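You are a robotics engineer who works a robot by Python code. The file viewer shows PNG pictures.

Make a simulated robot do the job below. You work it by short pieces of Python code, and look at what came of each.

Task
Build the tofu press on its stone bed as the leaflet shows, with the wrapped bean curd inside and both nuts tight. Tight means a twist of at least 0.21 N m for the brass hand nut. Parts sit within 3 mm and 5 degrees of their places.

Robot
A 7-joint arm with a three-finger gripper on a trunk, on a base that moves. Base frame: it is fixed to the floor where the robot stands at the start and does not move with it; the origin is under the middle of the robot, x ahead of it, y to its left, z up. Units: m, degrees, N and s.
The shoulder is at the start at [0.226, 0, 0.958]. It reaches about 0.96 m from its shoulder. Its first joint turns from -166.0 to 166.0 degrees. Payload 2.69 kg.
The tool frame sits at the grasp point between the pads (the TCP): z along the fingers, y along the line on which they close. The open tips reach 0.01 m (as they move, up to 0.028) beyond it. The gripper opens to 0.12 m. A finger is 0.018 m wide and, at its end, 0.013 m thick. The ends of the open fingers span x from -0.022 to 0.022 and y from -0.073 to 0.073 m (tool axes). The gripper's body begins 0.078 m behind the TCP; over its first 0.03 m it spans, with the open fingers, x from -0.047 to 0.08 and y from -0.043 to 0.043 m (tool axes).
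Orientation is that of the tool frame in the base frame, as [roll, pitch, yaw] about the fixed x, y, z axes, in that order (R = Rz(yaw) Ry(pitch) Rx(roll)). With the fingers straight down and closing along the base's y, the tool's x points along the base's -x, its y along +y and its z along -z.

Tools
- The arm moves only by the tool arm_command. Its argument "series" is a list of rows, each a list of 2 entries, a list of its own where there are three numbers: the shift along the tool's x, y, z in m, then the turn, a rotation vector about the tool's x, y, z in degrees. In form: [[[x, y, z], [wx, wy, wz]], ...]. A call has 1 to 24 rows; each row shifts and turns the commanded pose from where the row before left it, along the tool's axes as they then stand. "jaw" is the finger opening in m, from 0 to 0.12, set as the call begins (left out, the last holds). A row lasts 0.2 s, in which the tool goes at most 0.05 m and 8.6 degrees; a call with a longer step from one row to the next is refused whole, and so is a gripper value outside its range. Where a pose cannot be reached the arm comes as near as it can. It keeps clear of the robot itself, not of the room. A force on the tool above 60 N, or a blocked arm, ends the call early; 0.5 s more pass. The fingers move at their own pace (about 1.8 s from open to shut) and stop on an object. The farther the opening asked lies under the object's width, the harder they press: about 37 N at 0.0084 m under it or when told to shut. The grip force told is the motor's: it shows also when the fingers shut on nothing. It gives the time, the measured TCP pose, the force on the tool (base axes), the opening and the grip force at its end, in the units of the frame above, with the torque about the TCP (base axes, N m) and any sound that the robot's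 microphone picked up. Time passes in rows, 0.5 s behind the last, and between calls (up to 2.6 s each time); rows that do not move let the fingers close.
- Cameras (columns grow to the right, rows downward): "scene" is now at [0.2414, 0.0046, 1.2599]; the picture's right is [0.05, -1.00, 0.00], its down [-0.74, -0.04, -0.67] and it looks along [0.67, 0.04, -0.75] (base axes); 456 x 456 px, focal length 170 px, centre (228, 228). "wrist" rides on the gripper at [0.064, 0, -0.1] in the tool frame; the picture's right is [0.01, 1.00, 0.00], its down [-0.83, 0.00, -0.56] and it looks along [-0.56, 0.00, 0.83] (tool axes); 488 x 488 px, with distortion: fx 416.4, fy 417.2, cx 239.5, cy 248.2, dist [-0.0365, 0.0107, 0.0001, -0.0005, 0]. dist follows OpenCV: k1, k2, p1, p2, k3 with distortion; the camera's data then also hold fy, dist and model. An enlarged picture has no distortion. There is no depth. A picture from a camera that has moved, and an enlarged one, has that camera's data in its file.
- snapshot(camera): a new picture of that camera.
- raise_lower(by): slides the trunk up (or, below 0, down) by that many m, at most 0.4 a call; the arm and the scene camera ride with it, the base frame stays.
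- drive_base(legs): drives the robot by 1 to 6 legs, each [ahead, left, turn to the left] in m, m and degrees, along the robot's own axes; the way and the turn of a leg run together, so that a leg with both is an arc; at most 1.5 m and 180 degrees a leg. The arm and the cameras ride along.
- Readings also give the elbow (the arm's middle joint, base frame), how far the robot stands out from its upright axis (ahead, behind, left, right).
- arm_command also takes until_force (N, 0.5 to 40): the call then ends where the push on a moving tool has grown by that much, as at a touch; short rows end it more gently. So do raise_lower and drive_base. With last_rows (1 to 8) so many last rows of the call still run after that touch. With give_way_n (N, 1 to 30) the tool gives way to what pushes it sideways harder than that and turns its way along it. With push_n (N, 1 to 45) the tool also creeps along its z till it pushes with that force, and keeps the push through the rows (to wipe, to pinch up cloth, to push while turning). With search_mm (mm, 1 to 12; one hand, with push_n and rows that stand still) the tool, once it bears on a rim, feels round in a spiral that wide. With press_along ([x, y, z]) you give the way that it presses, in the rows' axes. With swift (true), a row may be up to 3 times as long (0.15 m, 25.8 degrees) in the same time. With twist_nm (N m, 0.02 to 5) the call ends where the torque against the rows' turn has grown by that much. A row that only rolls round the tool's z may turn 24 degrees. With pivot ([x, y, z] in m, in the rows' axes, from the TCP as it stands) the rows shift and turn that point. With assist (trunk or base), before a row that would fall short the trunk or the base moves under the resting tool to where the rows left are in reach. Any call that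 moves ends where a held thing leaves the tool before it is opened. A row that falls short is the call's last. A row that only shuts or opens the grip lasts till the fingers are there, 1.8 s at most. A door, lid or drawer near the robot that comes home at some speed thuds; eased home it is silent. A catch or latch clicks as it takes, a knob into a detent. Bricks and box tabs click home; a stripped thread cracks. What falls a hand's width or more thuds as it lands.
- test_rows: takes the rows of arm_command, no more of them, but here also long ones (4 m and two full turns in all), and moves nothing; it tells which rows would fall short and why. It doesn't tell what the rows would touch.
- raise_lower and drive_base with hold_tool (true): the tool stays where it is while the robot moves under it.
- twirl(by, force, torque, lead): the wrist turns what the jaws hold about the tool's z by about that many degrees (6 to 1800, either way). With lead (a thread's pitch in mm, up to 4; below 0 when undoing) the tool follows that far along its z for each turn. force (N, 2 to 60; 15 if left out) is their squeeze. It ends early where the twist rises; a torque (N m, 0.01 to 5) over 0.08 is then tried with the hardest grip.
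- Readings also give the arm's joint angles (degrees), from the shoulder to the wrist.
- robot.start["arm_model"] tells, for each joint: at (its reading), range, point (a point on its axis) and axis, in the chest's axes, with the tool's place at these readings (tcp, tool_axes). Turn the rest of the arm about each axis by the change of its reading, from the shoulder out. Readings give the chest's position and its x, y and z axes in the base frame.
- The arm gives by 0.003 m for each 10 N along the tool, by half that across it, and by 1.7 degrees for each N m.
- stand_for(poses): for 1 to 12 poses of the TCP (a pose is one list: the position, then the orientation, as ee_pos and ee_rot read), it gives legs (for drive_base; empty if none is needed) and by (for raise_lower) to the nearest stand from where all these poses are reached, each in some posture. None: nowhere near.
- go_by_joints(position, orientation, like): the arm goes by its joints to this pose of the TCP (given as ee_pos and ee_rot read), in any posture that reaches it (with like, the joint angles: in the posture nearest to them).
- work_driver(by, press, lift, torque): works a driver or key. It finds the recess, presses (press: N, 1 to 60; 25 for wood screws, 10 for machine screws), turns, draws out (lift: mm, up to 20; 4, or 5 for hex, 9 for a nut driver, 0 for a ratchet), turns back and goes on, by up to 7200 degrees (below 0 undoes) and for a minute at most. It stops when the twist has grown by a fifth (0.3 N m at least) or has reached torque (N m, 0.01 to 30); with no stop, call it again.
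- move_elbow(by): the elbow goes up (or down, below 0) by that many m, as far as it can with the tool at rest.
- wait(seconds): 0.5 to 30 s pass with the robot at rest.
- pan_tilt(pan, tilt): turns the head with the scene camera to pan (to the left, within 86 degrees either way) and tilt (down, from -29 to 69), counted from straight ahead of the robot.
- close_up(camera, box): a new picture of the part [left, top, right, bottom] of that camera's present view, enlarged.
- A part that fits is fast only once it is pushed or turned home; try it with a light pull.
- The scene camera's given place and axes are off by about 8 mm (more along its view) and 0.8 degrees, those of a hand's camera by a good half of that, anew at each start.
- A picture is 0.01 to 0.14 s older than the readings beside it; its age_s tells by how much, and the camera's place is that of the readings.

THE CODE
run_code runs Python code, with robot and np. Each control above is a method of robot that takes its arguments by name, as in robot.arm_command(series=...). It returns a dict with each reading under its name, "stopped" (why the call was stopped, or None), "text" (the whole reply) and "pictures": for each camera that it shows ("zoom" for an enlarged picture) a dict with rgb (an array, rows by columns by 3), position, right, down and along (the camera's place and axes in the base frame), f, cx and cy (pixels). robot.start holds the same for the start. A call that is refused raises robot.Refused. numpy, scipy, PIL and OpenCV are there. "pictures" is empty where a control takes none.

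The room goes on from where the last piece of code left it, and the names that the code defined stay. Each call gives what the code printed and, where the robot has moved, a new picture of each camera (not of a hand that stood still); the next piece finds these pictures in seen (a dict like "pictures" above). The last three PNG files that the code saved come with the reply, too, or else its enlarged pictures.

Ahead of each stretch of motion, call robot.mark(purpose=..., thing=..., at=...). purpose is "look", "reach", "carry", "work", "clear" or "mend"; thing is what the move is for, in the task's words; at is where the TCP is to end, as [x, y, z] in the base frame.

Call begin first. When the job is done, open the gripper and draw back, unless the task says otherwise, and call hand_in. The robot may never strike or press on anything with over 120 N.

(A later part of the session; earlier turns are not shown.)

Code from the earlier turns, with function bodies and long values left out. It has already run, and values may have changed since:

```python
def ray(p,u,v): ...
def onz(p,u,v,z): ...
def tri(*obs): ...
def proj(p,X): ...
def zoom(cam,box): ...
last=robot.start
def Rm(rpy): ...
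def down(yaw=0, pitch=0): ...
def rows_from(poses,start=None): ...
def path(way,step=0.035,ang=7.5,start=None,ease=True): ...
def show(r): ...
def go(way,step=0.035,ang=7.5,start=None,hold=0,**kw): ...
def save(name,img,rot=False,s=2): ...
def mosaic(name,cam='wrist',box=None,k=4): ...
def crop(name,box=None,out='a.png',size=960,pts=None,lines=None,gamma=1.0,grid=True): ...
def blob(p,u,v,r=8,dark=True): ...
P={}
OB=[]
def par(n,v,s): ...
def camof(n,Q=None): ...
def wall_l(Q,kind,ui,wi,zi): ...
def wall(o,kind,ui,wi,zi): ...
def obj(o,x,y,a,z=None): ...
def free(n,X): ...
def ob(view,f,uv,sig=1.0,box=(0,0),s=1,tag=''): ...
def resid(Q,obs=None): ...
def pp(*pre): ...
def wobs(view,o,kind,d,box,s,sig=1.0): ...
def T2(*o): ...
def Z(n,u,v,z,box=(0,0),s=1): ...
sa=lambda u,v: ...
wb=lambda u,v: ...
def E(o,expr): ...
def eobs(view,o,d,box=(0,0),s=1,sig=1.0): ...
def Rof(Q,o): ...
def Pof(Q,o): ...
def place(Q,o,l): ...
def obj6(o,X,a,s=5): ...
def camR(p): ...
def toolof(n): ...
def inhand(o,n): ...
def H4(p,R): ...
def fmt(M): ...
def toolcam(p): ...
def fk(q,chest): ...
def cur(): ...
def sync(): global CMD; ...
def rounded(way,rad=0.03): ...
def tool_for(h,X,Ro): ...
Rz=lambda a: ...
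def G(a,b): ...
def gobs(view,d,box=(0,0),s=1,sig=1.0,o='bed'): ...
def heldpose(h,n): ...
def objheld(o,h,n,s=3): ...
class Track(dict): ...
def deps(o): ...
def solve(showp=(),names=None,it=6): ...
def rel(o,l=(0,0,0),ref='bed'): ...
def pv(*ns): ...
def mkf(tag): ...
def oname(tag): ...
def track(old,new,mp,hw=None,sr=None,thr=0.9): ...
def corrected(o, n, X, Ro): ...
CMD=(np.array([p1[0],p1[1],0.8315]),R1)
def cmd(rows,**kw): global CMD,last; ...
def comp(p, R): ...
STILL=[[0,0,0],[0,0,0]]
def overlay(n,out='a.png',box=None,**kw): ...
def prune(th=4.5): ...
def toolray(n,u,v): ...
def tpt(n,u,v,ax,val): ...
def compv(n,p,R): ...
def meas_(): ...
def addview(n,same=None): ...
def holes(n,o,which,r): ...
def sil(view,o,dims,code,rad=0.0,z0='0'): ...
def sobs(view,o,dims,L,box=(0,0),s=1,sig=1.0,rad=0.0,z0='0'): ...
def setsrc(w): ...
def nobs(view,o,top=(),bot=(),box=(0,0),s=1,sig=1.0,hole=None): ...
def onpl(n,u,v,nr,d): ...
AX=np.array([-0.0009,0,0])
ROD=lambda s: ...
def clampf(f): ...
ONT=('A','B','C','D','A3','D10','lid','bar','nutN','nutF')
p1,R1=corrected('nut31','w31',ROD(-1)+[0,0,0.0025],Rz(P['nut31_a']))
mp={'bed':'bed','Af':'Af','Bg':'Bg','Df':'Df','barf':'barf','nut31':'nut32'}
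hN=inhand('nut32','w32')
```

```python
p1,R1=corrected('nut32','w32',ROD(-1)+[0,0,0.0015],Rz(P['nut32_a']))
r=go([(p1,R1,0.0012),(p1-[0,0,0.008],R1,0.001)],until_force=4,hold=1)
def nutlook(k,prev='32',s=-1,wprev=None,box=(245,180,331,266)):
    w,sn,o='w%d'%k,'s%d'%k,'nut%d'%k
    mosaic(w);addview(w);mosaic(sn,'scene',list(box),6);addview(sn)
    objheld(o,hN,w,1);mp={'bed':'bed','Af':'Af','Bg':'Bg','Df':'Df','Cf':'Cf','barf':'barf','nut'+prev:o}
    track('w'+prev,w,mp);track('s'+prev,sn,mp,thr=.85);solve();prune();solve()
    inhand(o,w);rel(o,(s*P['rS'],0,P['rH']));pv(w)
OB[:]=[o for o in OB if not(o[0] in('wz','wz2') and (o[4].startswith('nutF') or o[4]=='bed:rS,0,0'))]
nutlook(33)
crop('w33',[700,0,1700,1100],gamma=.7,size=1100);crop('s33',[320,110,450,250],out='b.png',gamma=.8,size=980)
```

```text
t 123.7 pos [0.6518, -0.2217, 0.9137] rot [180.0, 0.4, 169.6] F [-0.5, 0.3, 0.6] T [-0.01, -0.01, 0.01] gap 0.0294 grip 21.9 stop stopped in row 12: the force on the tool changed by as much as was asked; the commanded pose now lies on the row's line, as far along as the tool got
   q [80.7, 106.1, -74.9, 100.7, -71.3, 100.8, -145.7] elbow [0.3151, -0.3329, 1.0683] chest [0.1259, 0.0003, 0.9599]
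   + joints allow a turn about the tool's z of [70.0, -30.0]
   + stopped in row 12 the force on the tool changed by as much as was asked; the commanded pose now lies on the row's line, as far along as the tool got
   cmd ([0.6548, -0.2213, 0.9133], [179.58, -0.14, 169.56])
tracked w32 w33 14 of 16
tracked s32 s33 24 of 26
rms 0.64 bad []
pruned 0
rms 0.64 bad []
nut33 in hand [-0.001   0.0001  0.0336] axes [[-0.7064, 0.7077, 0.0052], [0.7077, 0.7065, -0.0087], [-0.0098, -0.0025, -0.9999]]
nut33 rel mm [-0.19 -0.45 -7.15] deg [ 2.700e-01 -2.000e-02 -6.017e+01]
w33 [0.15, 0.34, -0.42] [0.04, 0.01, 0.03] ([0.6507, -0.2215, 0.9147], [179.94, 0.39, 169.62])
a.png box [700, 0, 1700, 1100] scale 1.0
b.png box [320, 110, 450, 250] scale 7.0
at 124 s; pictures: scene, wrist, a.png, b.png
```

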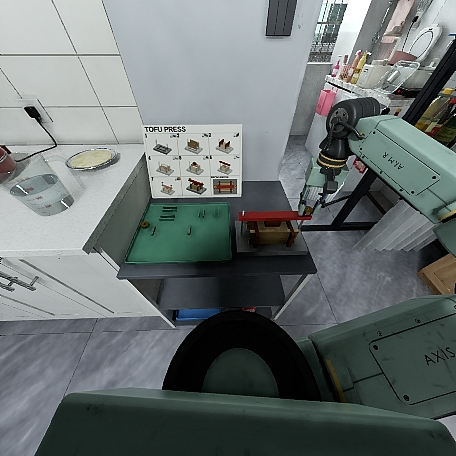

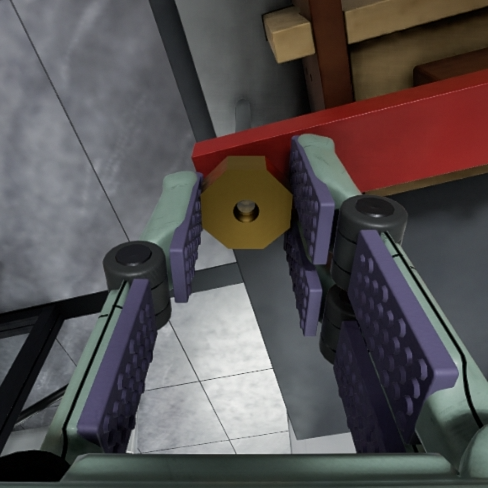

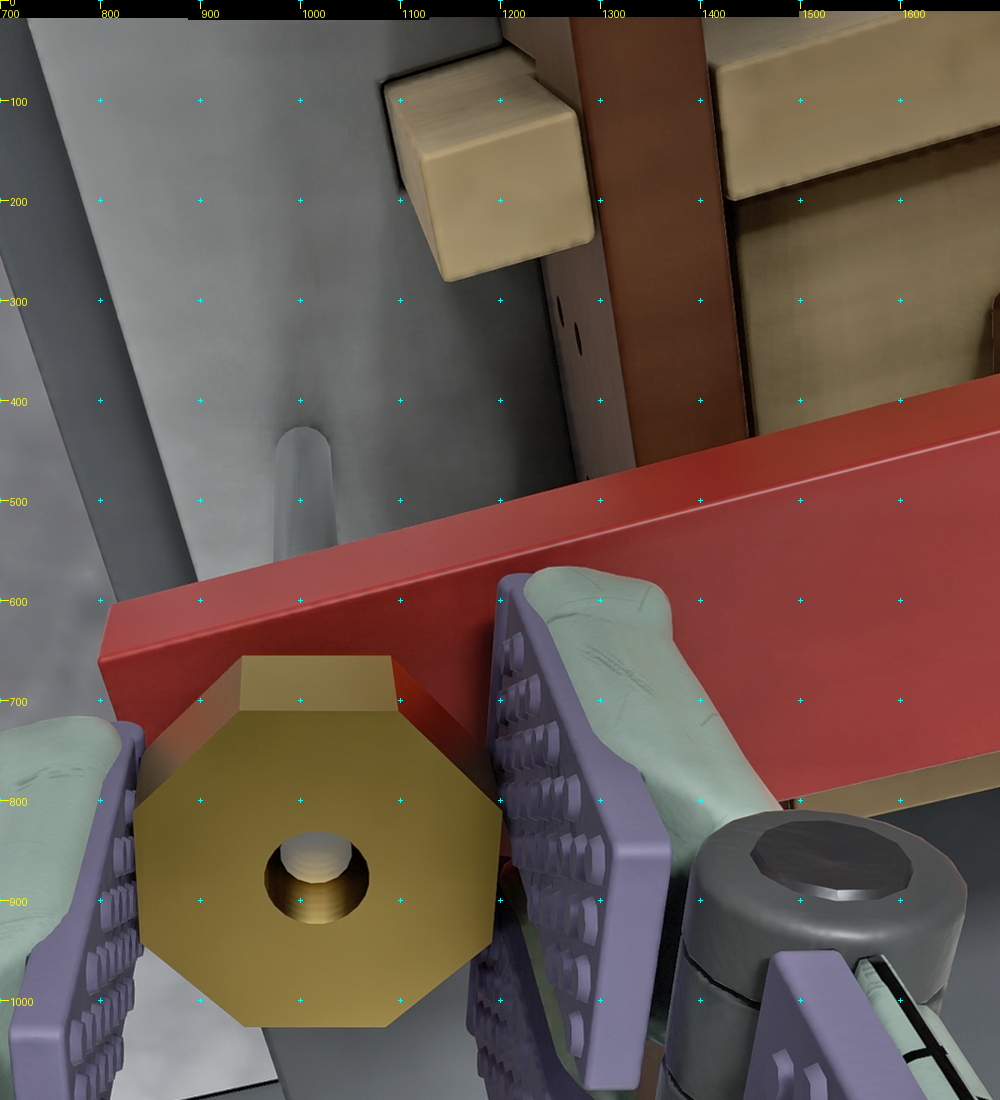

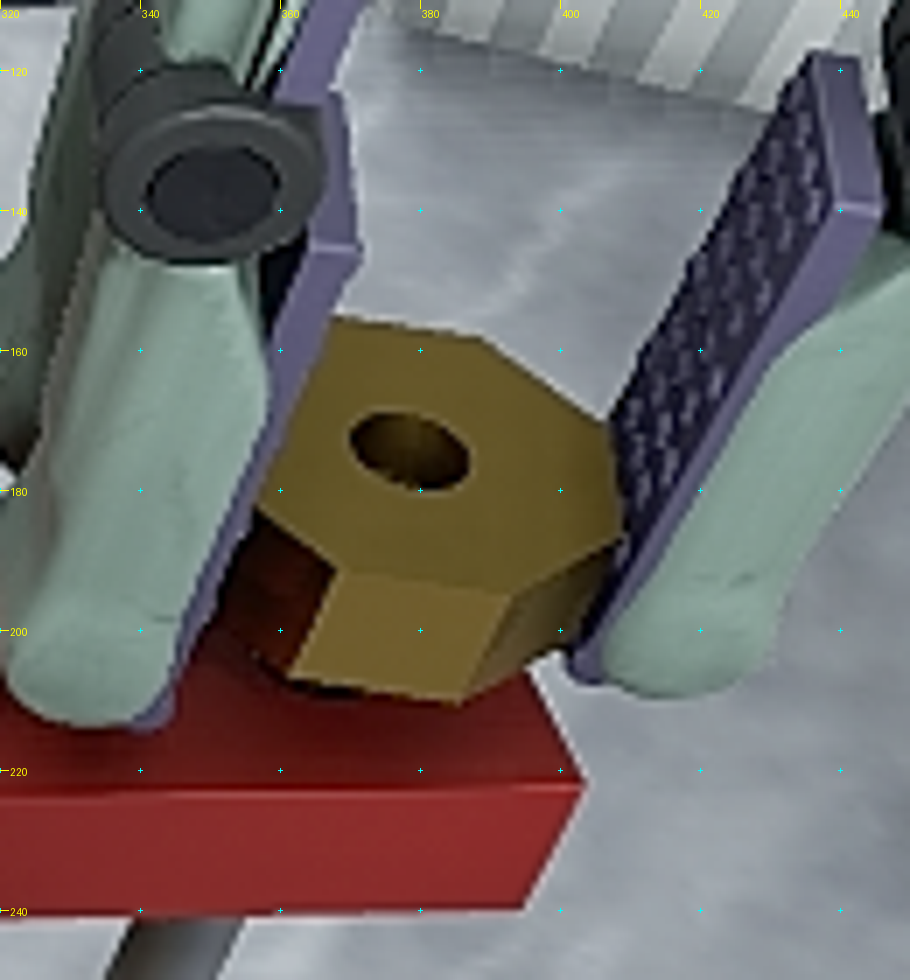

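```python
def twirl(**kw):
    global last,CMD
    m0=meas_();r=robot.twirl(**kw);last=r;print(r['text']);m=meas_()
    CMD=(CMD[0]+m[0]-m0[0],CMD[1]*m0[1].inv()*m[1]);return r
robot.mark(purpose='work',thing='first brass hand nut',at=(meas_()[0]-[0,0,0.007]).tolist())
r=twirl(by=360,force=15,lead=1.25)
mosaic('w34');addview('w34');mosaic('s34','scene',[245,180,331,266],6);addview('s34')
crop('w34',gamma=.7,size=1344);crop('s34',[320,110,450,250],out='b.png',gamma=.8,size=980)
```

```text
clock: 153.6
ee_pos: [0.6502, -0.2216, 0.9127]
ee_rot: [-179.5, 0.6, 148.4]
force: [-0.2, 0.4, 0.3]
mean force: [0.16, -0.27, 0.06]
wrist_torque: [-0.02, -0.02, 0.01]
finger_gap: 0.0453
grip_force: 0.1
joint angles: [77.6, 97.4, -67.9, 100.9, -78.7, 110.2, -121.7]
elbow: [0.3337, -0.3412, 1.0191]
trunk travel left (down, up): [-0.536, 0.077]
robot x, y, heading: [-0.0018, -0.0025, -0.0]
stands out: [0.698, 0.306, 0.306, 0.404]
chest position: [0.1259, 0.0003, 0.9594]
chest axes: [[1.0, 0.0, 0.0], [0.0, 1.0, 0.0], [0.0, 0.0, 1.0]]
head pan, tilt: [3.1, 48.2]
fingers rolled: 360.0
strokes: 7
a.png box [0, 0, 2016, 2016] scale 0.6667
b.png box [320, 110, 450, 250] scale 7.0
at 154 s; pictures: scene, wrist, a.png, b.png
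```

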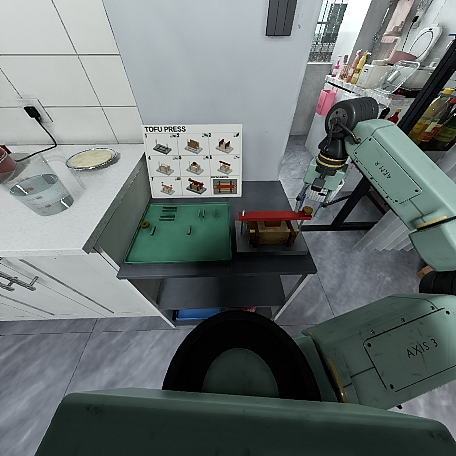

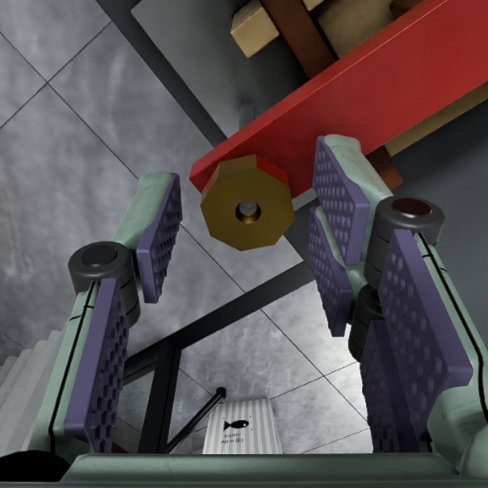

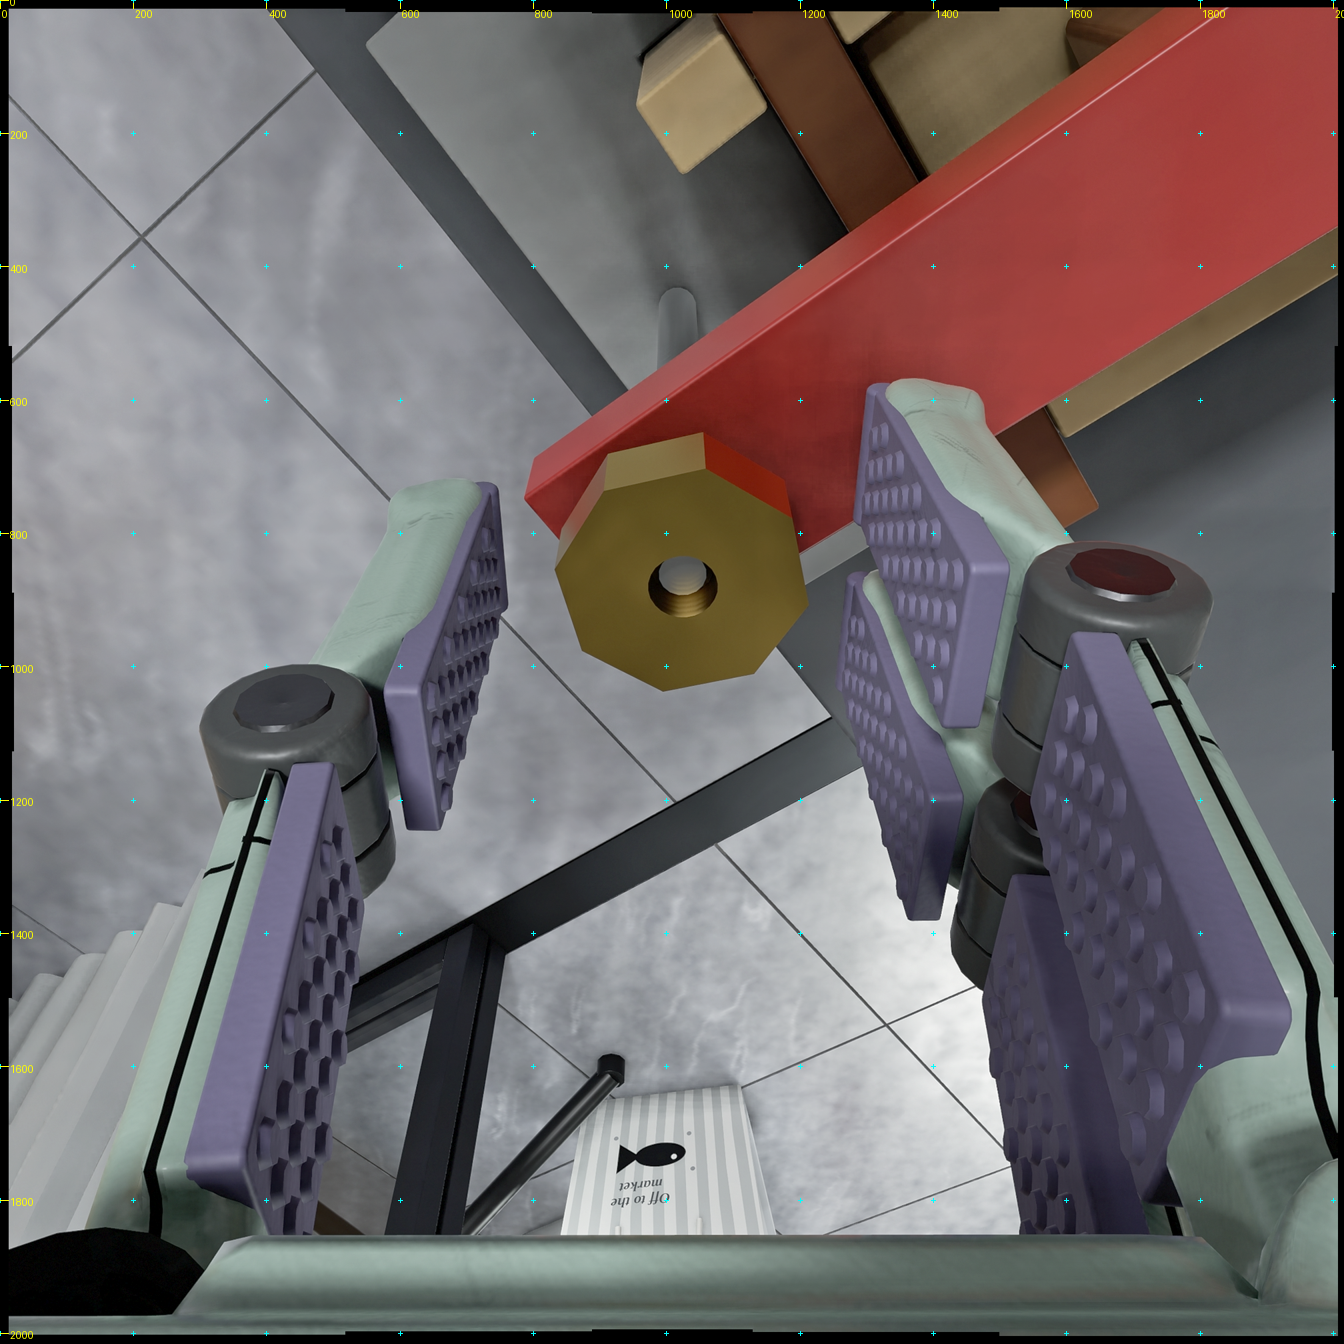

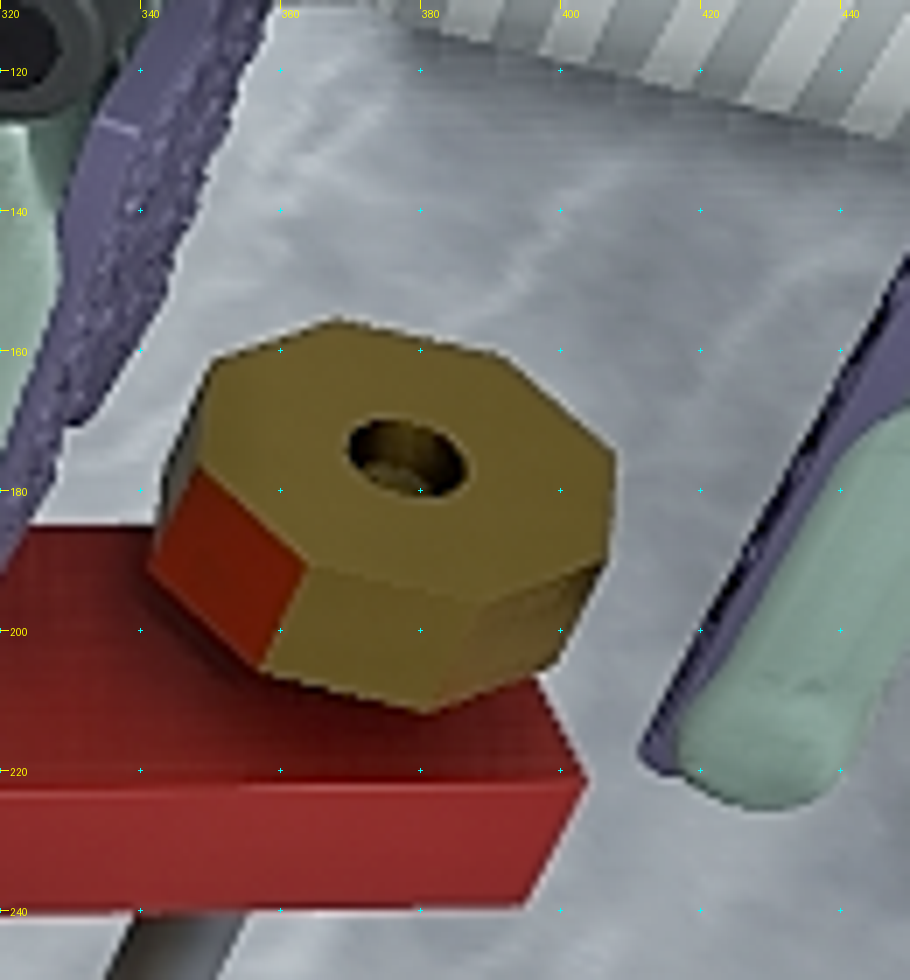

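```python
def nut_on(o,s,z,a):
    X=ROD(s)+[0,0,z];obj(o,X[0],X[1],a,X[2]);par(o+'_x',X[0],0.0005);par(o+'_y',X[1],0.0005)
wobs('w34','Bg','l',{(-3,1,2):(636,104),(-3,-1,2):(683,175),(-2,-1,2):(769,106),(-1,-1,2):(847,45)},(0,0),2/3,1.5)
wobs('w34','Af','l',{(-1,-1,2):(1066,438)},(0,0),2/3,1.5);wobs('w34','Df','e',{(3,1,2):(1100,507)},(0,0),2/3,1.5)
eobs('w34','bed',[('-rS,0,0',(677,305)),(G('-3','+3'),(366,44)),('(-bL/2,0,0),(-bL/2,.05,0)',(629,388)),('(0,-bW/2,0),(.05,-bW/2,0)',(810,584)),('-rS,0,rH',(682.5,574))],s=2/3,sig=1.5)
eobs('w34','barf',[('-xL/2,xW/2,xH',(524,498)),('-xL/2,xW/2,0',(533,458)),('(0,xW/2,xH),(.05,xW/2,xH)',(1222,10)),('(0,-xW/2,xH),(.05,-xW/2,xH)',(1335,228)),('(0,-xW/2,xH),(.05,-xW/2,xH)',(805,550))],s=2/3,sig=1.5)
track('s33','s34',{'bed':'bed','Af':'Af','Bg':'Bg','Df':'Df','barf':'barf'});solve()
nut_on('nut34',-1,-0.0085,28)
nobs('w34','nut34',[(603,490),(706,468),(792,518),(808,604),(754,674),(664,692),(582,651),(555,569)],[(608,453),(703,432)],(0,0),2/3,1.2,(683,586))
nobs('s34','nut34',[(337,318),(502,355),(617,456),(609,561),(476,602),(305,564),(196,464),(212,362)],[(257,669),(425,714),(556,665),(146,568)],(320,110),7,.4,(407,458))
solve(['nut34_']);inhand('nut34','w34');rel('nut34',(-P['rS'],0,P['rH']));pv('w34');rel('barf');print(fmt(H4(*CMD)))
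print(robot.test_rows(series=[[[0,0,-0.002],[0,0,-14]],[[0,0,0],[0,0,270]]])['text'])
print(robot.test_rows(series=[[[0,0,-0.002],[0,0,-14]]]+[[[0,0,0],[0,0,22.5]]]*12)['text'])
```

```text
tracked s33 s34 17 of 18
rms 0.64 bad [('w32', 'barf:-xL/2,xW/2,0', [-3.3, 2.3])]
rms 0.64 bad [('w32', 'barf:-xL/2,xW/2,0', [-3.4, 2.3])]
nut34_x=0.6518(0.0003)  nut34_y=-0.2216(0.0002)  nut34_a=27.3432(0.1293)  nut34_z=0.8798(0.0004)
nut34 in hand [-0.0015  0.0009  0.0342] axes [[-0.5164, 0.8563, -0.0041], [0.8563, 0.5163, -0.013], [-0.009, -0.0102, -0.9999]]
nut34 rel mm [-0.28 -0.38 -8.36] deg [  0.     0.   -67.49]
w34 [0.53, 0.62, -0.16] [0.03, 0.01, -0.09] ([0.65, -0.2212, 0.914], [-179.42, 0.52, 148.44])
barf rel mm [-0.25 -0.15 89.61] deg [ 0.3   0.07 -0.18]
([0.6534, -0.2216, 0.9127], [-179.64, -0.13, 148.28])
every row is in reach
every row is in reach
at 154 s; pictures: scene, wrist
```

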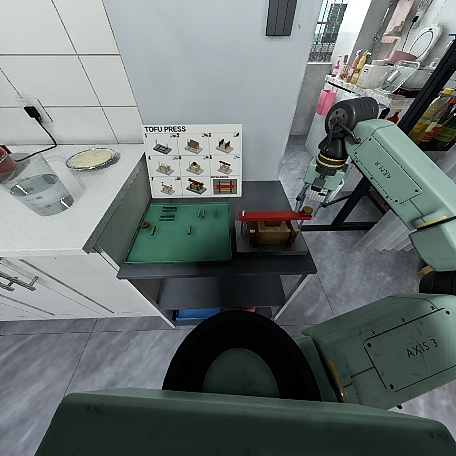

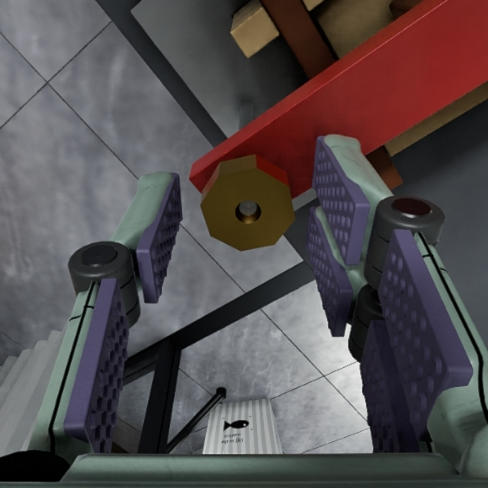

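```python
RD=down(P['nut34_a']-45);tg=Pof(P,'nut34')-RD.apply(AX);tg[2]=P['nut34_z']+0.036
r=go([compv('w34',tg,RD)],jaw=0.037,ang=8)
r=cmd([STILL]*2,jaw=0.027)
def turnrows(a,lead=1.25,st=22.5):
    n=int(np.ceil(abs(a)/st-1e-6))
    w=np.r_[0.5,np.ones(n-1),0.5] if n>2 else np.ones(n)
    return [[[0,0,float(x/360*lead/1000)],[0,0,float(x)]] for x in w/w.sum()*a]
r=cmd(turnrows(135),twist_nm=0.15)
if not r['stopped'] and np.linalg.norm(r['force'])<9: r=cmd(turnrows(135),twist_nm=0.15)
a=zoom('scene',[245,180,331,266]);save('a.png',a['rgb'])
```

```text
t 154.8 pos [0.6519, -0.2209, 0.9147] rot [179.7, 0.1, 162.5] F [0.6, -1.4, -0.5] T [0.03, 0.01, 0.0] gap 0.0365 grip 0.1 stop None
   q [79.3, 102.4, -71.9, 100.1, -74.0, 105.0, -137.4] elbow [0.3236, -0.3375, 1.0458] chest [0.1259, 0.0003, 0.9593]
   + joints allow a turn about the tool's z of [110.0, -30.0]
   cmd ([0.6543, -0.2218, 0.9145], [179.62, -0.58, 162.19])
t 155.5 pos [0.6519, -0.2211, 0.9146] rot [179.6, 0.1, 162.5] F [-0.2, 0.4, 0.2] T [0.02, 0.01, 0.0] gap 0.0295 grip 7.6 stop None
   q [79.3, 102.3, -71.9, 100.1, -74.0, 105.0, -137.4] elbow [0.3236, -0.3375, 1.0458] chest [0.1259, 0.0003, 0.9593]
   + mean force [0.23, 0.07, -0.01]
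   + joints allow a turn about the tool's z of [110.0, -30.0]
   cmd ([0.6543, -0.2218, 0.9145], [179.62, -0.58, 162.19])
t 157.3 pos [0.6499, -0.2214, 0.914] rot [-180.0, 0.2, 27.1] F [-5.8, 0.1, 0.0] T [0.0, 0.22, 0.05] gap 0.0295 grip 11.0 stop None
   q [82.0, 112.0, -79.5, 100.4, -66.4, 95.7, -5.5] elbow [0.3087, -0.3216, 1.0984] chest [0.1255, 0.0004, 0.959]
   + joints allow a turn about the tool's z of [20.0, -170.0]
   cmd ([0.6543, -0.2218, 0.9141], [-179.33, 0.14, 27.19])
t 159.1 pos [0.6513, -0.2199, 0.9132] rot [179.7, 0.4, -107.9] F [-4.2, 1.3, -0.2] T [0.01, 0.02, 0.03] gap 0.0295 grip 10.6 stop None
   q [81.9, 112.4, -80.1, 100.1, -65.6, 95.1, 129.2] elbow [0.3077, -0.3205, 1.1022] chest [0.1257, 0.0004, 0.9595]
   + joints allow a turn about the tool's z of [10.0, -300.0]
   cmd ([0.6543, -0.2218, 0.9136], [179.42, 0.38, -107.81])
at 159 s; pictures: scene, wrist, a.png
```

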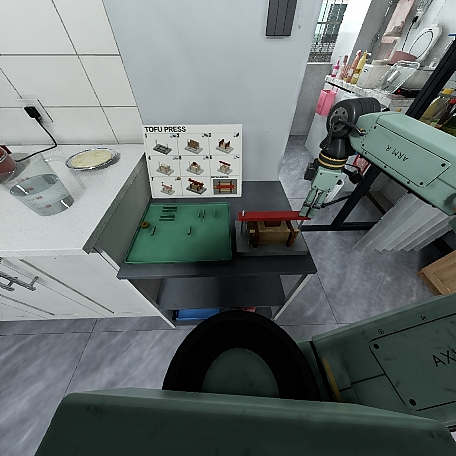

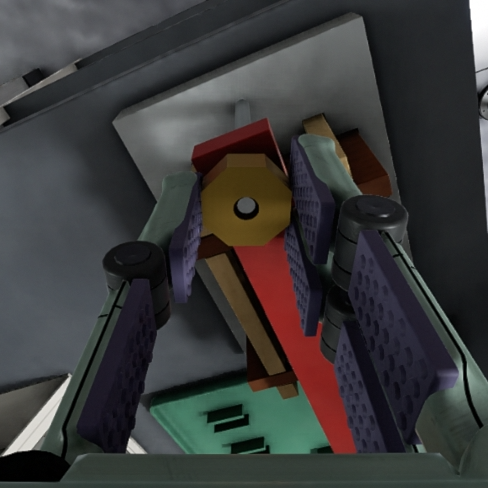

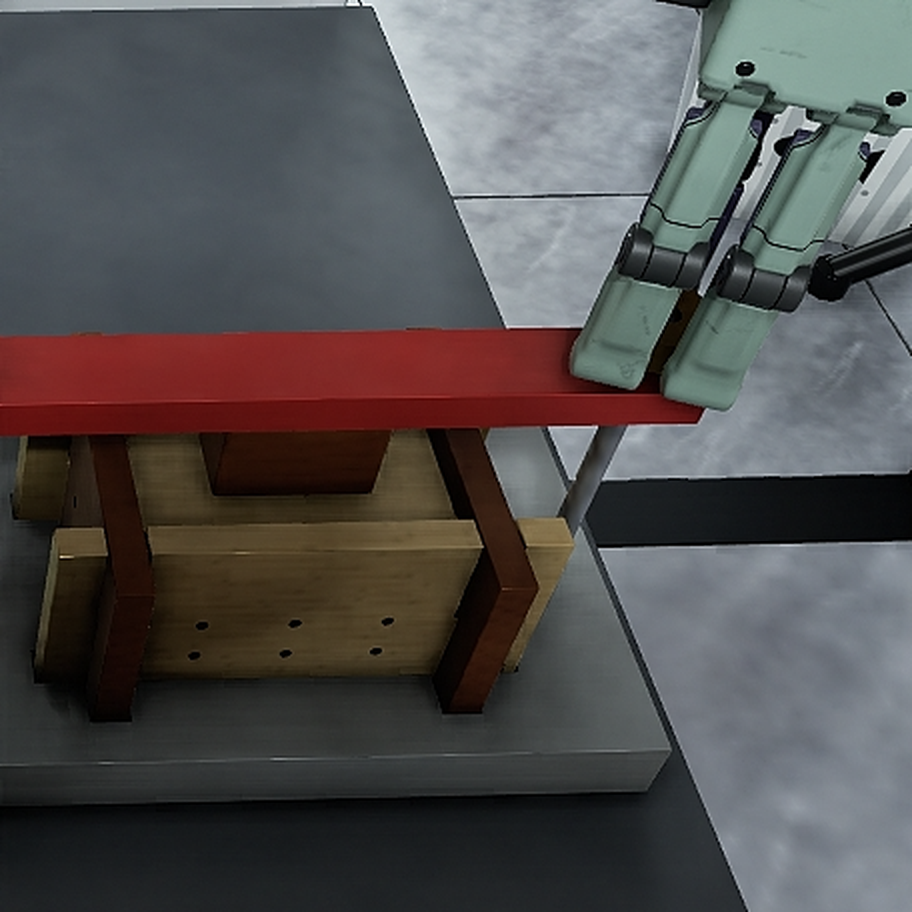

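```python
def quiet(rows,**kw):
    import io,contextlib
    with contextlib.redirect_stdout(io.StringIO()): r=cmd(rows,**kw)
    print('t',r['clock'],r['ee_pos'],r['ee_rot'],'F',r['force'],'T',r['wrist_torque'],'gap',r['finger_gap'],r['grip_force'],'q7',r['joint angles'][6],r['stopped'],[(k,r[k]) for k in r if 'sound' in k or 'heard' in k]);return r
def back(a=270,shift=(0,0,0),jaw=0.039):
    p,R=CMD;ang=np.cumsum([x[1][2] for x in turnrows(-a)])
    return quiet([STILL]+rows_from([(p+np.array(shift)*min(1,x/-a),R*Rz(x)) for x in ang]),jaw=jaw)
def stroke(a=270,jaw=0.027,tw=0.15,st=22.5):
    return quiet([STILL]+turnrows(a,st=st),jaw=jaw,twist_nm=tw)
sh=(-0.0006,0.0001,0)
for i in range(6):
    r=back(shift=sh);sh=(0,0,0)
    if r['stopped']: break
    r=stroke()
    if r['stopped'] or np.linalg.norm(r['force'])>9: break
mosaic('w35');addview('w35');mosaic('s35','scene',[245,180,331,266],6);addview('s35')
crop('w35',gamma=.7,size=1344);crop('s35',out='b.png',gamma=.8,size=1290)
```

```text
t 163.0 [0.6505, -0.2227, 0.914] [179.8, -0.1, 162.5] F [0.7, -1.0, 0.3] T [-0.04, 0.02, 0.0] gap 0.0392 0.0 q7 -138.8 None []
t 166.5 [0.6503, -0.2217, 0.9129] [-179.9, 0.5, -107.7] F [-0.7, 2.5, -0.4] T [0.1, 0.07, 0.04] gap 0.0299 10.6 q7 129.2 None []
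t 169.9 [0.652, -0.2219, 0.9123] [179.9, -0.2, 162.6] F [-0.4, 0.3, 0.9] T [0.02, 0.02, -0.01] gap 0.039 0.0 q7 -138.7 None []
t 173.6 [0.651, -0.2197, 0.9113] [179.8, 0.3, -107.7] F [-0.1, 1.6, 0.3] T [0.08, 0.02, 0.03] gap 0.0294 11.0 q7 128.8 None []
t 177.0 [0.6501, -0.2221, 0.9125] [179.9, -0.1, 162.5] F [0.5, -0.2, 0.1] T [-0.01, 0.0, 0.04] gap 0.0391 0.1 q7 -138.3 None []
t 180.4 [0.6505, -0.2218, 0.9106] [179.9, 0.3, -107.7] F [0.4, 1.0, 0.0] T [-0.02, -0.01, 0.01] gap 0.0294 10.6 q7 129.1 None []
t 183.9 [0.6523, -0.2212, 0.91] [179.8, -0.3, 162.6] F [0.3, 0.5, 0.4] T [0.02, 0.0, 0.01] gap 0.0394 0.1 q7 -138.9 None []
t 187.3 [0.6505, -0.2211, 0.909] [179.8, 0.3, -107.5] F [-3.6, 2.0, -0.2] T [0.0, 0.08, 0.02] gap 0.0294 10.5 q7 128.5 None []
t 191.2 [0.6505, -0.2209, 0.9108] [179.9, 0.0, 162.5] F [-0.4, -0.1, -0.4] T [0.02, 0.01, 0.02] gap 0.0394 0.0 q7 -138.0 None []
t 194.7 [0.6501, -0.2203, 0.9086] [179.9, 0.1, -108.1] F [-0.3, 1.0, 2.1] T [0.06, 0.04, -0.02] gap 0.0297 10.9 q7 130.1 None []
t 198.2 [0.6504, -0.2205, 0.9081] [179.9, 0.0, 162.4] F [-0.1, 0.0, -0.4] T [0.01, 0.0, 0.02] gap 0.0392 0.0 q7 -138.3 None []
t 201.7 [0.651, -0.2215, 0.9075] [180.0, 0.4, -107.8] F [-1.0, 0.2, -0.4] T [-0.02, 0.02, 0.06] gap 0.0294 11.2 q7 129.1 None []
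a.png box [0, 0, 2016, 2016] scale 0.6667
b.png box [0, 0, 516, 516] scale 2.5
at 202 s; pictures: scene, wrist, a.png, b.png
```

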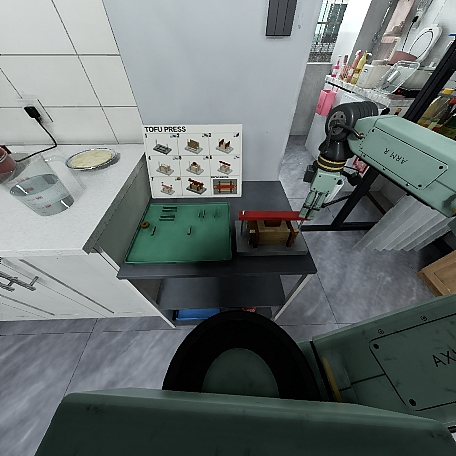

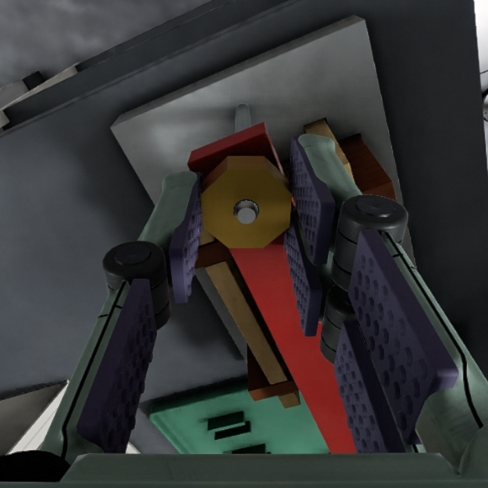

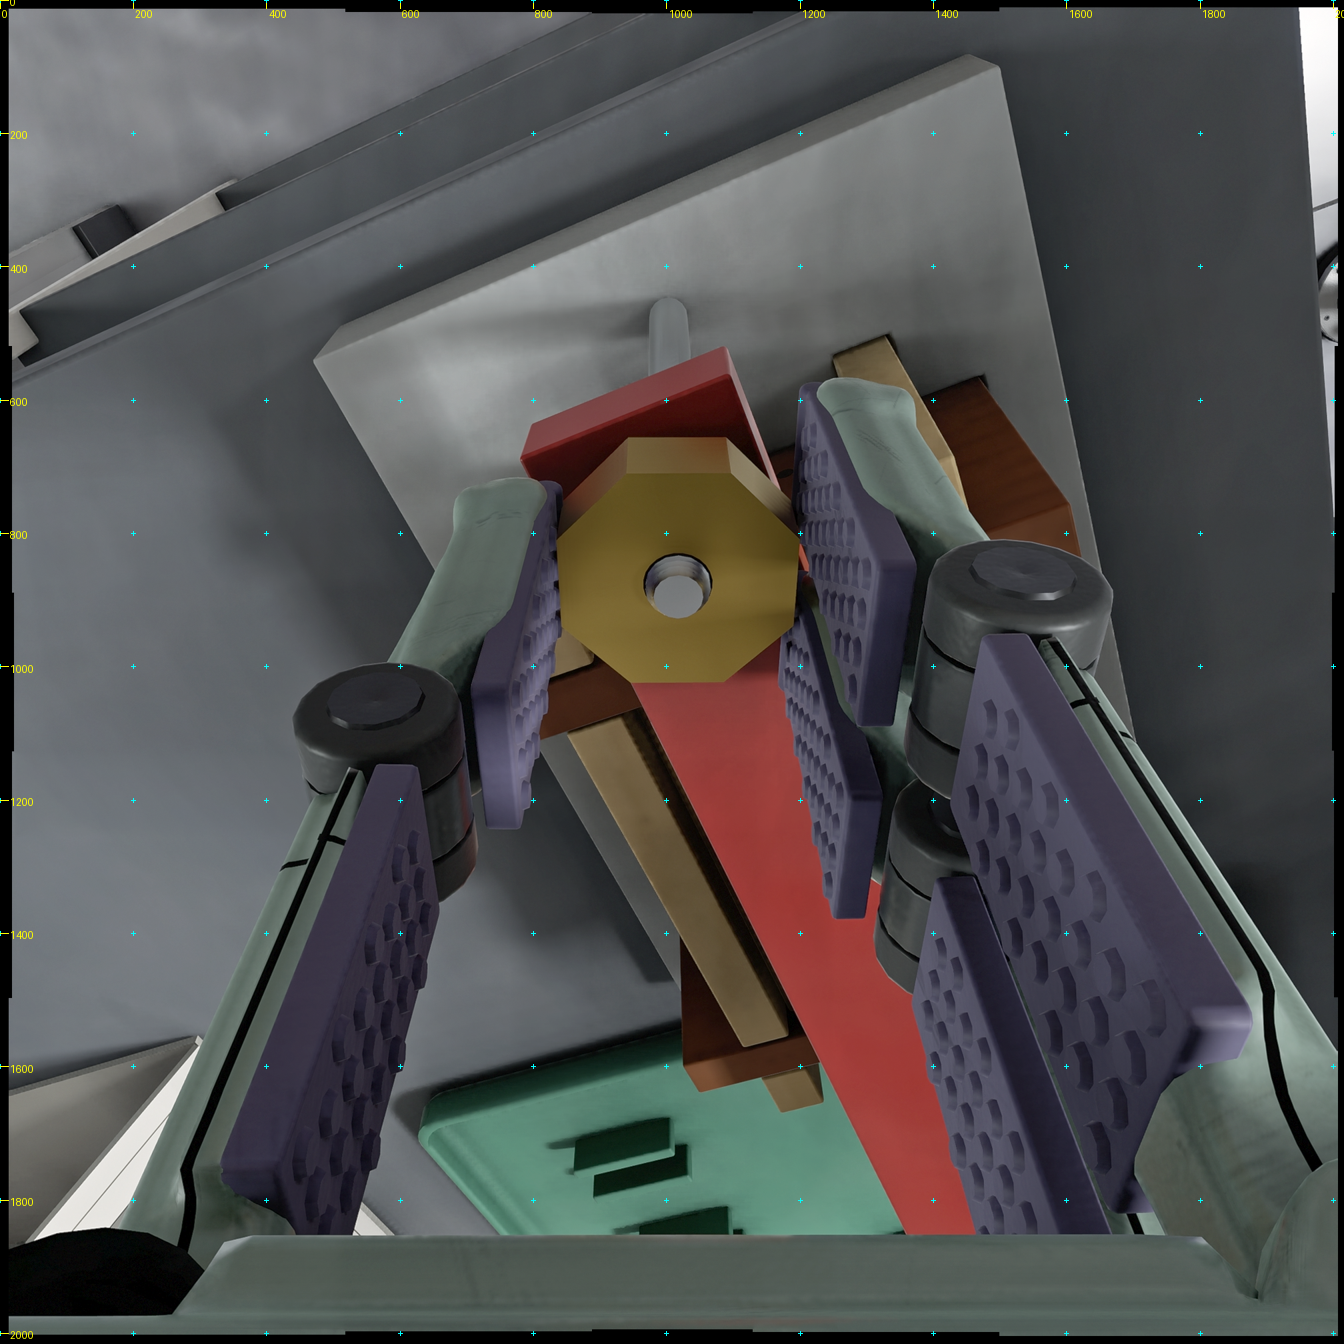

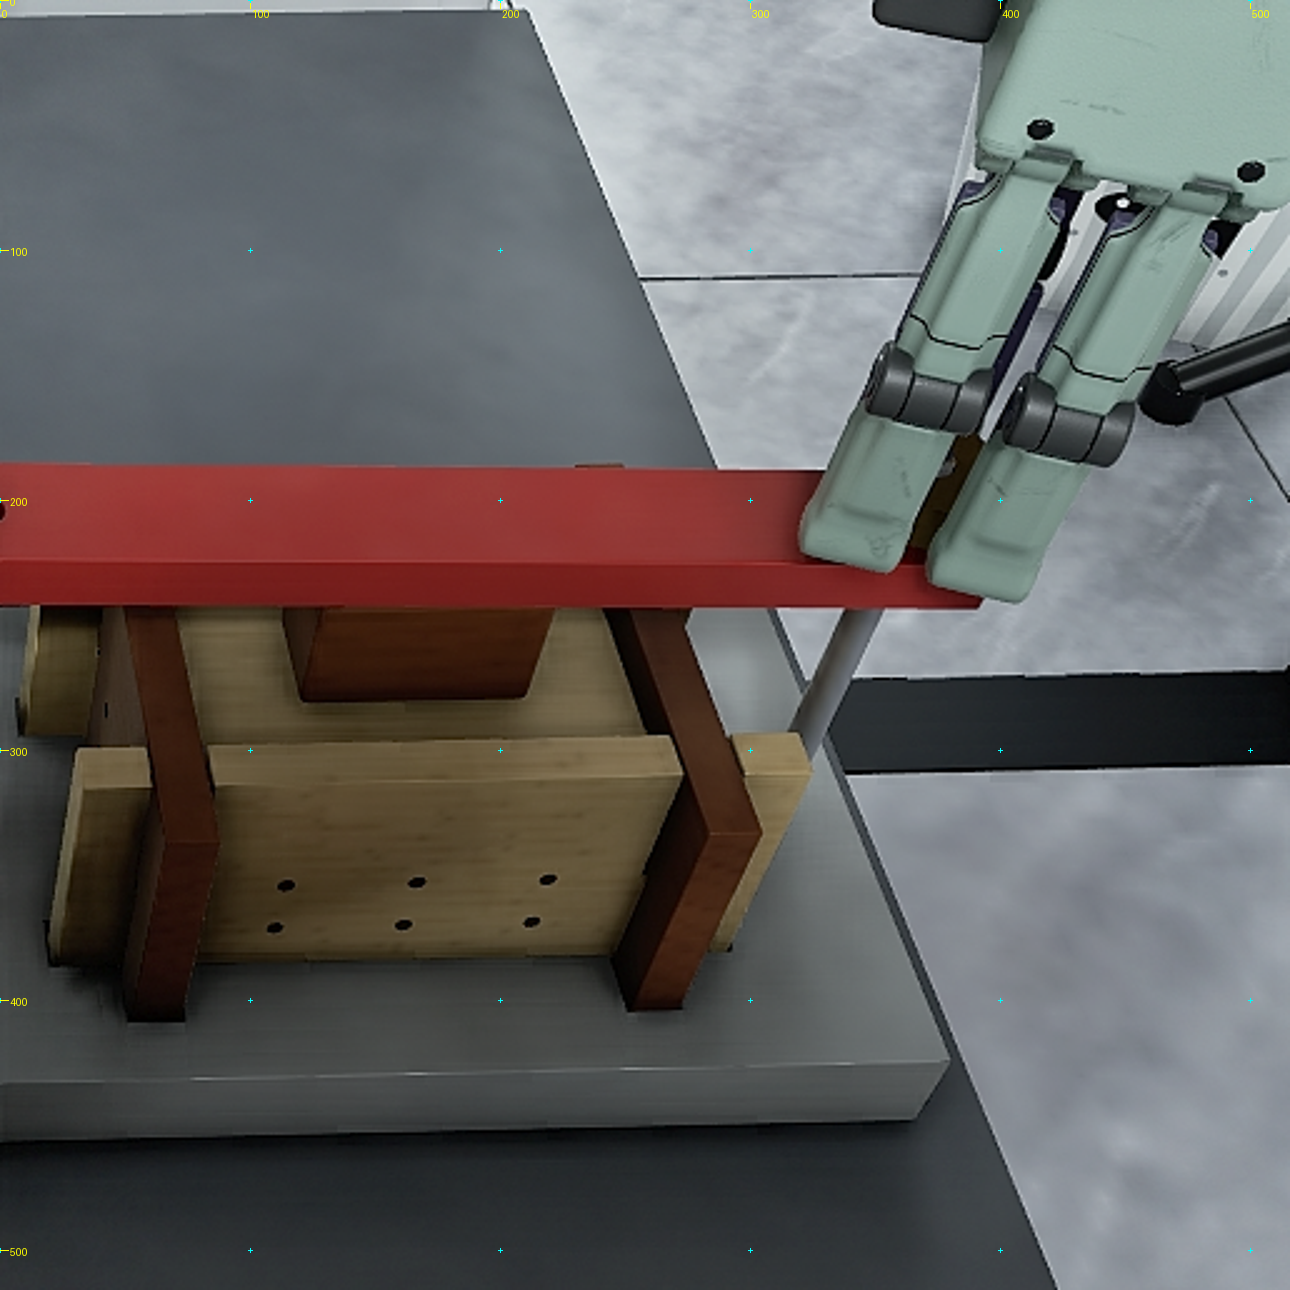

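```python
obj6('bar35',Pof(P,'barf'),P['barf_a'],2);par('bar35_ru',0,0.3)
eobs('w35','bed',[('-rS,0,0',(668,314)),(G('-3','+3'),(1000,67)),(G('-3','-3'),(313,360)),('(0,-bW/2,0),(.05,-bW/2,0)',(680,990)),('(0,bW/2,0),(.05,bW/2,0)',(1133,725)),('-rS,0,rH',(678.5,596.5))],s=2/3,sig=1.5)
wobs('w35','Af','l',{(-1,-1,2):(566,733),(-1,1,2):(620,716),(1,-1,2):(744,1048),(1,1,2):(788,1036),(3,-1,2):(781,1113),(3,1,2):(823,1102)},(0,0),2/3,1.5)
wobs('w35','Cf','e',{(3,1,2):(700,1093)},(0,0),2/3,1.5);wobs('w35','Df','e',{(-3,-1,2):(1070,503)},(0,0),2/3,1.5)
eobs('w35','bar35',[('-xL/2,xW/2,xH',(735,376)),('-xL/2,xW/2,0',(725,346)),('-xL/2,-xW/2,xH',(519,458)),('-xL/2,-xW/2,0',(531,424)),('(0,-xW/2,xH),(.05,-xW/2,xH)',(905,1232)),('(0,-xW/2,xH),(.05,-xW/2,xH)',(634,686))],s=2/3,sig=1.5)
eobs('s35','bar35',[('-xL/2,xW/2,0',(979,608)),('(0,-xW/2,xH),(.05,-xW/2,xH)',(815,470)),('(0,xW/2,xH),(.05,xW/2,xH)',(20,560)),('(0,xW/2,xH),(.05,xW/2,xH)',(800,562)),('(0,-xW/2,xH),(.05,-xW/2,xH)',(20,463))],s=2.5,sig=.6)
track('s33','s35',{'bed':'bed','Af':'Af','Bg':'Bg','Df':'Df'});solve()
nut_on('nut35',-1,-0.015,27.3)
nobs('w35','nut35',[(626,474),(731,474),(802,540),(794,626),(724,682),(631,683),(560,626),(556,541)],[(628,437),(727,437)],(0,0),2/3,1.2,(677.5,583.5))
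solve();prune();solve();inhand('nut35','w35');rel('nut35',(-P['rS'],0,P['rH']));pv('w35');rel('bar35')
print('bar top at rod',place(P,'bar35',[-P['rS'],0,P['xH']])[2]-ROD(-1)[2])
crop('s35',[300,150,440,270],out='b.png',gamma=.6,size=980)
```

```text
tracked s33 s35 15 of 16
rms 0.65 bad [('w32', 'barf:-xL/2,xW/2,0', [-3.4, 2.3]), ('w35', 'bar35:-xL/2,xW/2,xH', [-3.7, -1.2])]
rms 0.66 bad [('w32', 'barf:-xL/2,xW/2,0', [-3.4, 2.3]), ('w35', 'bar35:-xL/2,xW/2,xH', [-3.7, -1.2])]
pruned 0
rms 0.66 bad [('w32', 'barf:-xL/2,xW/2,0', [-3.4, 2.3]), ('w35', 'bar35:-xL/2,xW/2,xH', [-3.7, -1.2])]
nut35 in hand [-0.0013  0.0001  0.0344] axes [[-0.7112, -0.703, 0.0026], [-0.703, 0.7112, 0.0039], [-0.0046, 0.0009, -1.0]]
nut35 rel mm [ 4.900e-01 -1.000e-02 -1.501e+01] deg [  0.     0.   -66.84]
w35 [-0.75, 0.31, -0.02] [-0.0, 0.22, -0.33] ([0.6508, -0.2224, 0.9076], [179.95, 0.26, -107.37])
bar35 rel mm [-4.100e-01 -7.000e-02  9.016e+01] deg [-0.01 -2.19  0.28]
bar top at rod -0.01956890776154674
b.png box [300, 150, 440, 270] scale 7.0
at 202 s; pictures: b.png
```

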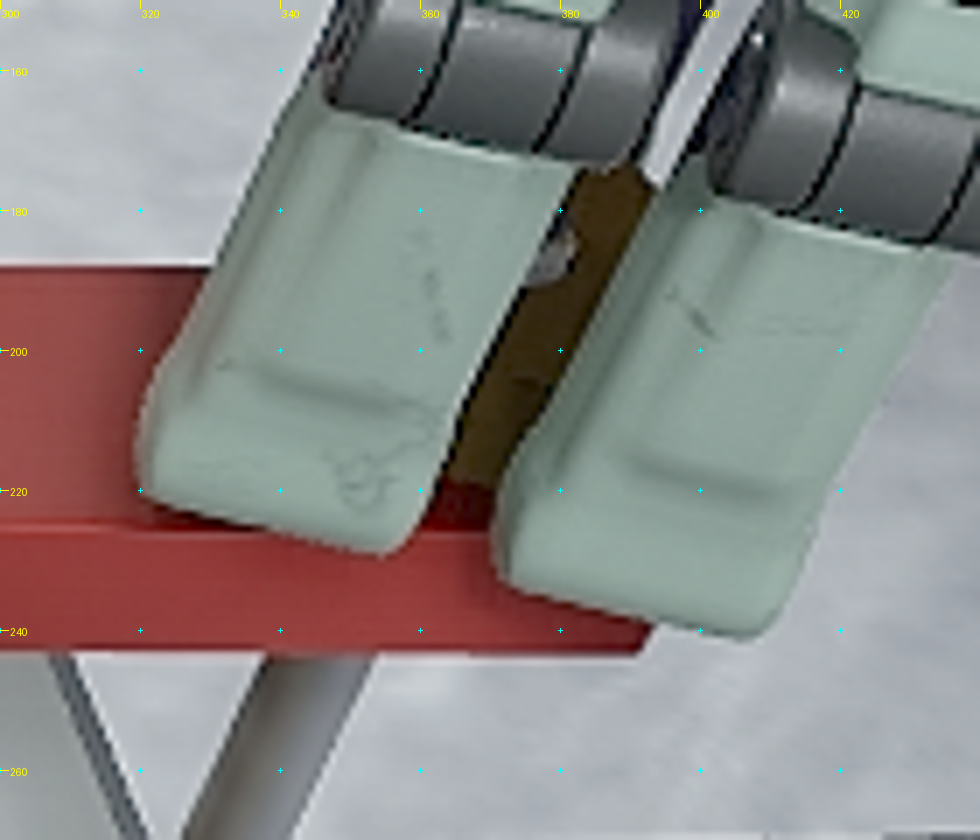

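```python
par('nutN_z',P['tray_z']+0.002,0.01);par('nutF_z',P['tray_z']+0.002,0.01)
nobs('wz','nutF',[(237,960),(331,955),(389,1002),(372,1067),(293,1113),(203,1117),(144,1073),(157,1010)],[],(290,20),4,.6,(265,1037))
solve(['wrist_','sink','tray_z','nutN_','nutF_','nH','nR','H','cH','pH','kH','xH','bed_','rH']);pv('w28','w29','w30','w31','w35')
rel('nut33',(-P['rS'],0,P['rH']));rel('nut35',(-P['rS'],0,P['rH']));rel('bar35');rel('barf');inhand('nut35','w35')
print('bar top at rod',place(P,'bar35',[-P['rS'],0,P['xH']])[2]-ROD(-1)[2],place(P,'barf',[-P['rS'],0,P['xH']])[2]-ROD(-1)[2])
crop('w1',[1160,1480,1300,1580],'a.png',size=840,gamma=.7);crop('w2',[0,0,10,10],'b.png',size=10)
```

```text
rms 0.62 bad [('w32', 'barf:-xL/2,xW/2,0', [-3.5, 2.0]), ('w35', 'bar35:-xL/2,xW/2,xH', [-3.7, -1.1])]
wrist_tx=-0.0026(0.0002)  wrist_rx=-0.1457(0.0320)  wrist_ty=-0.0023(0.0002)  wrist_ry=-0.0129(0.0382)  wrist_tz=-0.0019(0.0003)  wrist_rz=0.1741(0.0432)  wrist_f=1.0003(0.0008)
sink=0.0001(0.0002)
tray_z=0.7500(0.0003)
nutN_x=0.5428(0.0004)  nutN_y=0.3299(0.0003)  nutN_a=34.1720(0.1004)  nutN_z=0.7541(0.0005)
nutF_x=0.6728(0.0004)  nutF_y=0.3607(0.0004)  nutF_a=2.9582(0.1663)  nutF_z=0.7544(0.0004)
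nH=0.0110(0.0001)
nR=0.0161(0.0000)
H=0.0690(0.0001)
cH=0.0444(0.0002)
pH=0.0113(0.0002)
kH=0.0319(0.0002)
xH=0.0135(0.0001)
bed_x=0.6427(0.0002)  bed_y=-0.1199(0.0002)  bed_a=94.7594(0.0457)  bed_z=0.7691(0.0003)
rH=0.1193(0.0001)
w28 [0.05, 0.43, -0.68] [-0.07, 0.03, -0.02] ([0.5404, 0.3315, 0.8702], [-179.55, 0.42, 169.15])
w29 [-0.1, -0.01, 0.35] [0.03, -0.02, 0.04] ([0.5432, 0.3285, 0.8082], [179.93, 0.28, 169.04])
w30 [-0.0, -0.27, 0.12] [0.03, -0.0, 0.04] ([0.5424, 0.3299, 0.786], [179.99, 0.27, 169.09])
w31 [0.38, 0.35, -1.12] [-0.04, 0.01, 0.08] ([0.6486, -0.2209, 0.9377], [-179.53, 0.05, 169.56])
w35 [-0.76, 0.18, 0.12] [0.01, 0.23, -0.34] ([0.6508, -0.2224, 0.9074], [179.95, 0.26, -107.35])
nut33 rel mm [-0.05 -0.01 -6.42] deg [ 1.900e-01 -6.000e-02 -6.021e+01]
nut35 rel mm [  0.12   0.13 -14.11] deg [  0.     0.   -66.84]
bar35 rel mm [-3.600e-01 -7.000e-02  9.022e+01] deg [-0.02 -2.17  0.28]
barf rel mm [-0.13 -0.09 89.67] deg [ 0.31  0.12 -0.19]
nut35 in hand [-0.0008  0.0001  0.0331] axes [[-0.7105, -0.7037, 0.0025], [-0.7037, 0.7105, 0.0038], [-0.0045, 0.0009, -1.0]]
bar top at rod -0.01949776529659719 -0.015953584512267693
a.png box [1160, 1480, 1300, 1580] scale 6.0
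b.png box [0, 0, 10, 10] scale 1.0
at 202 s; pictures: a.png, b.png
```

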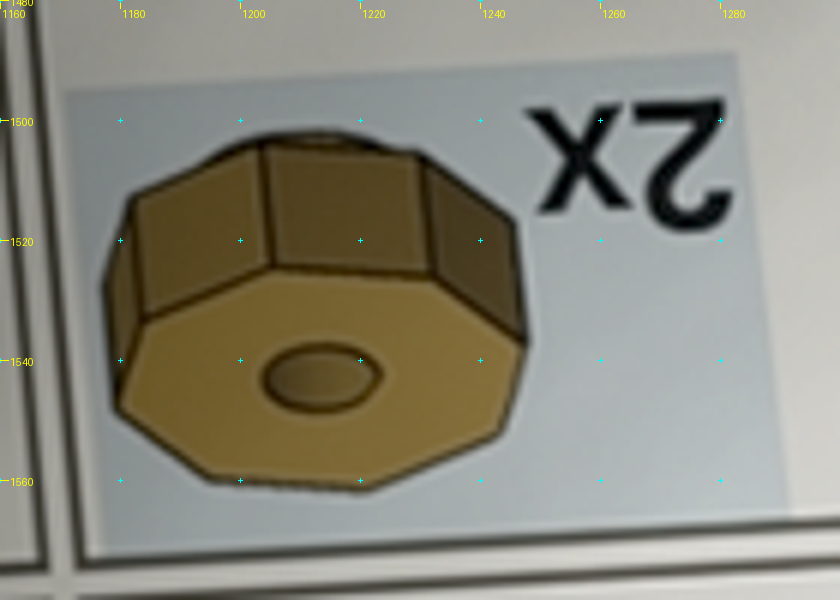

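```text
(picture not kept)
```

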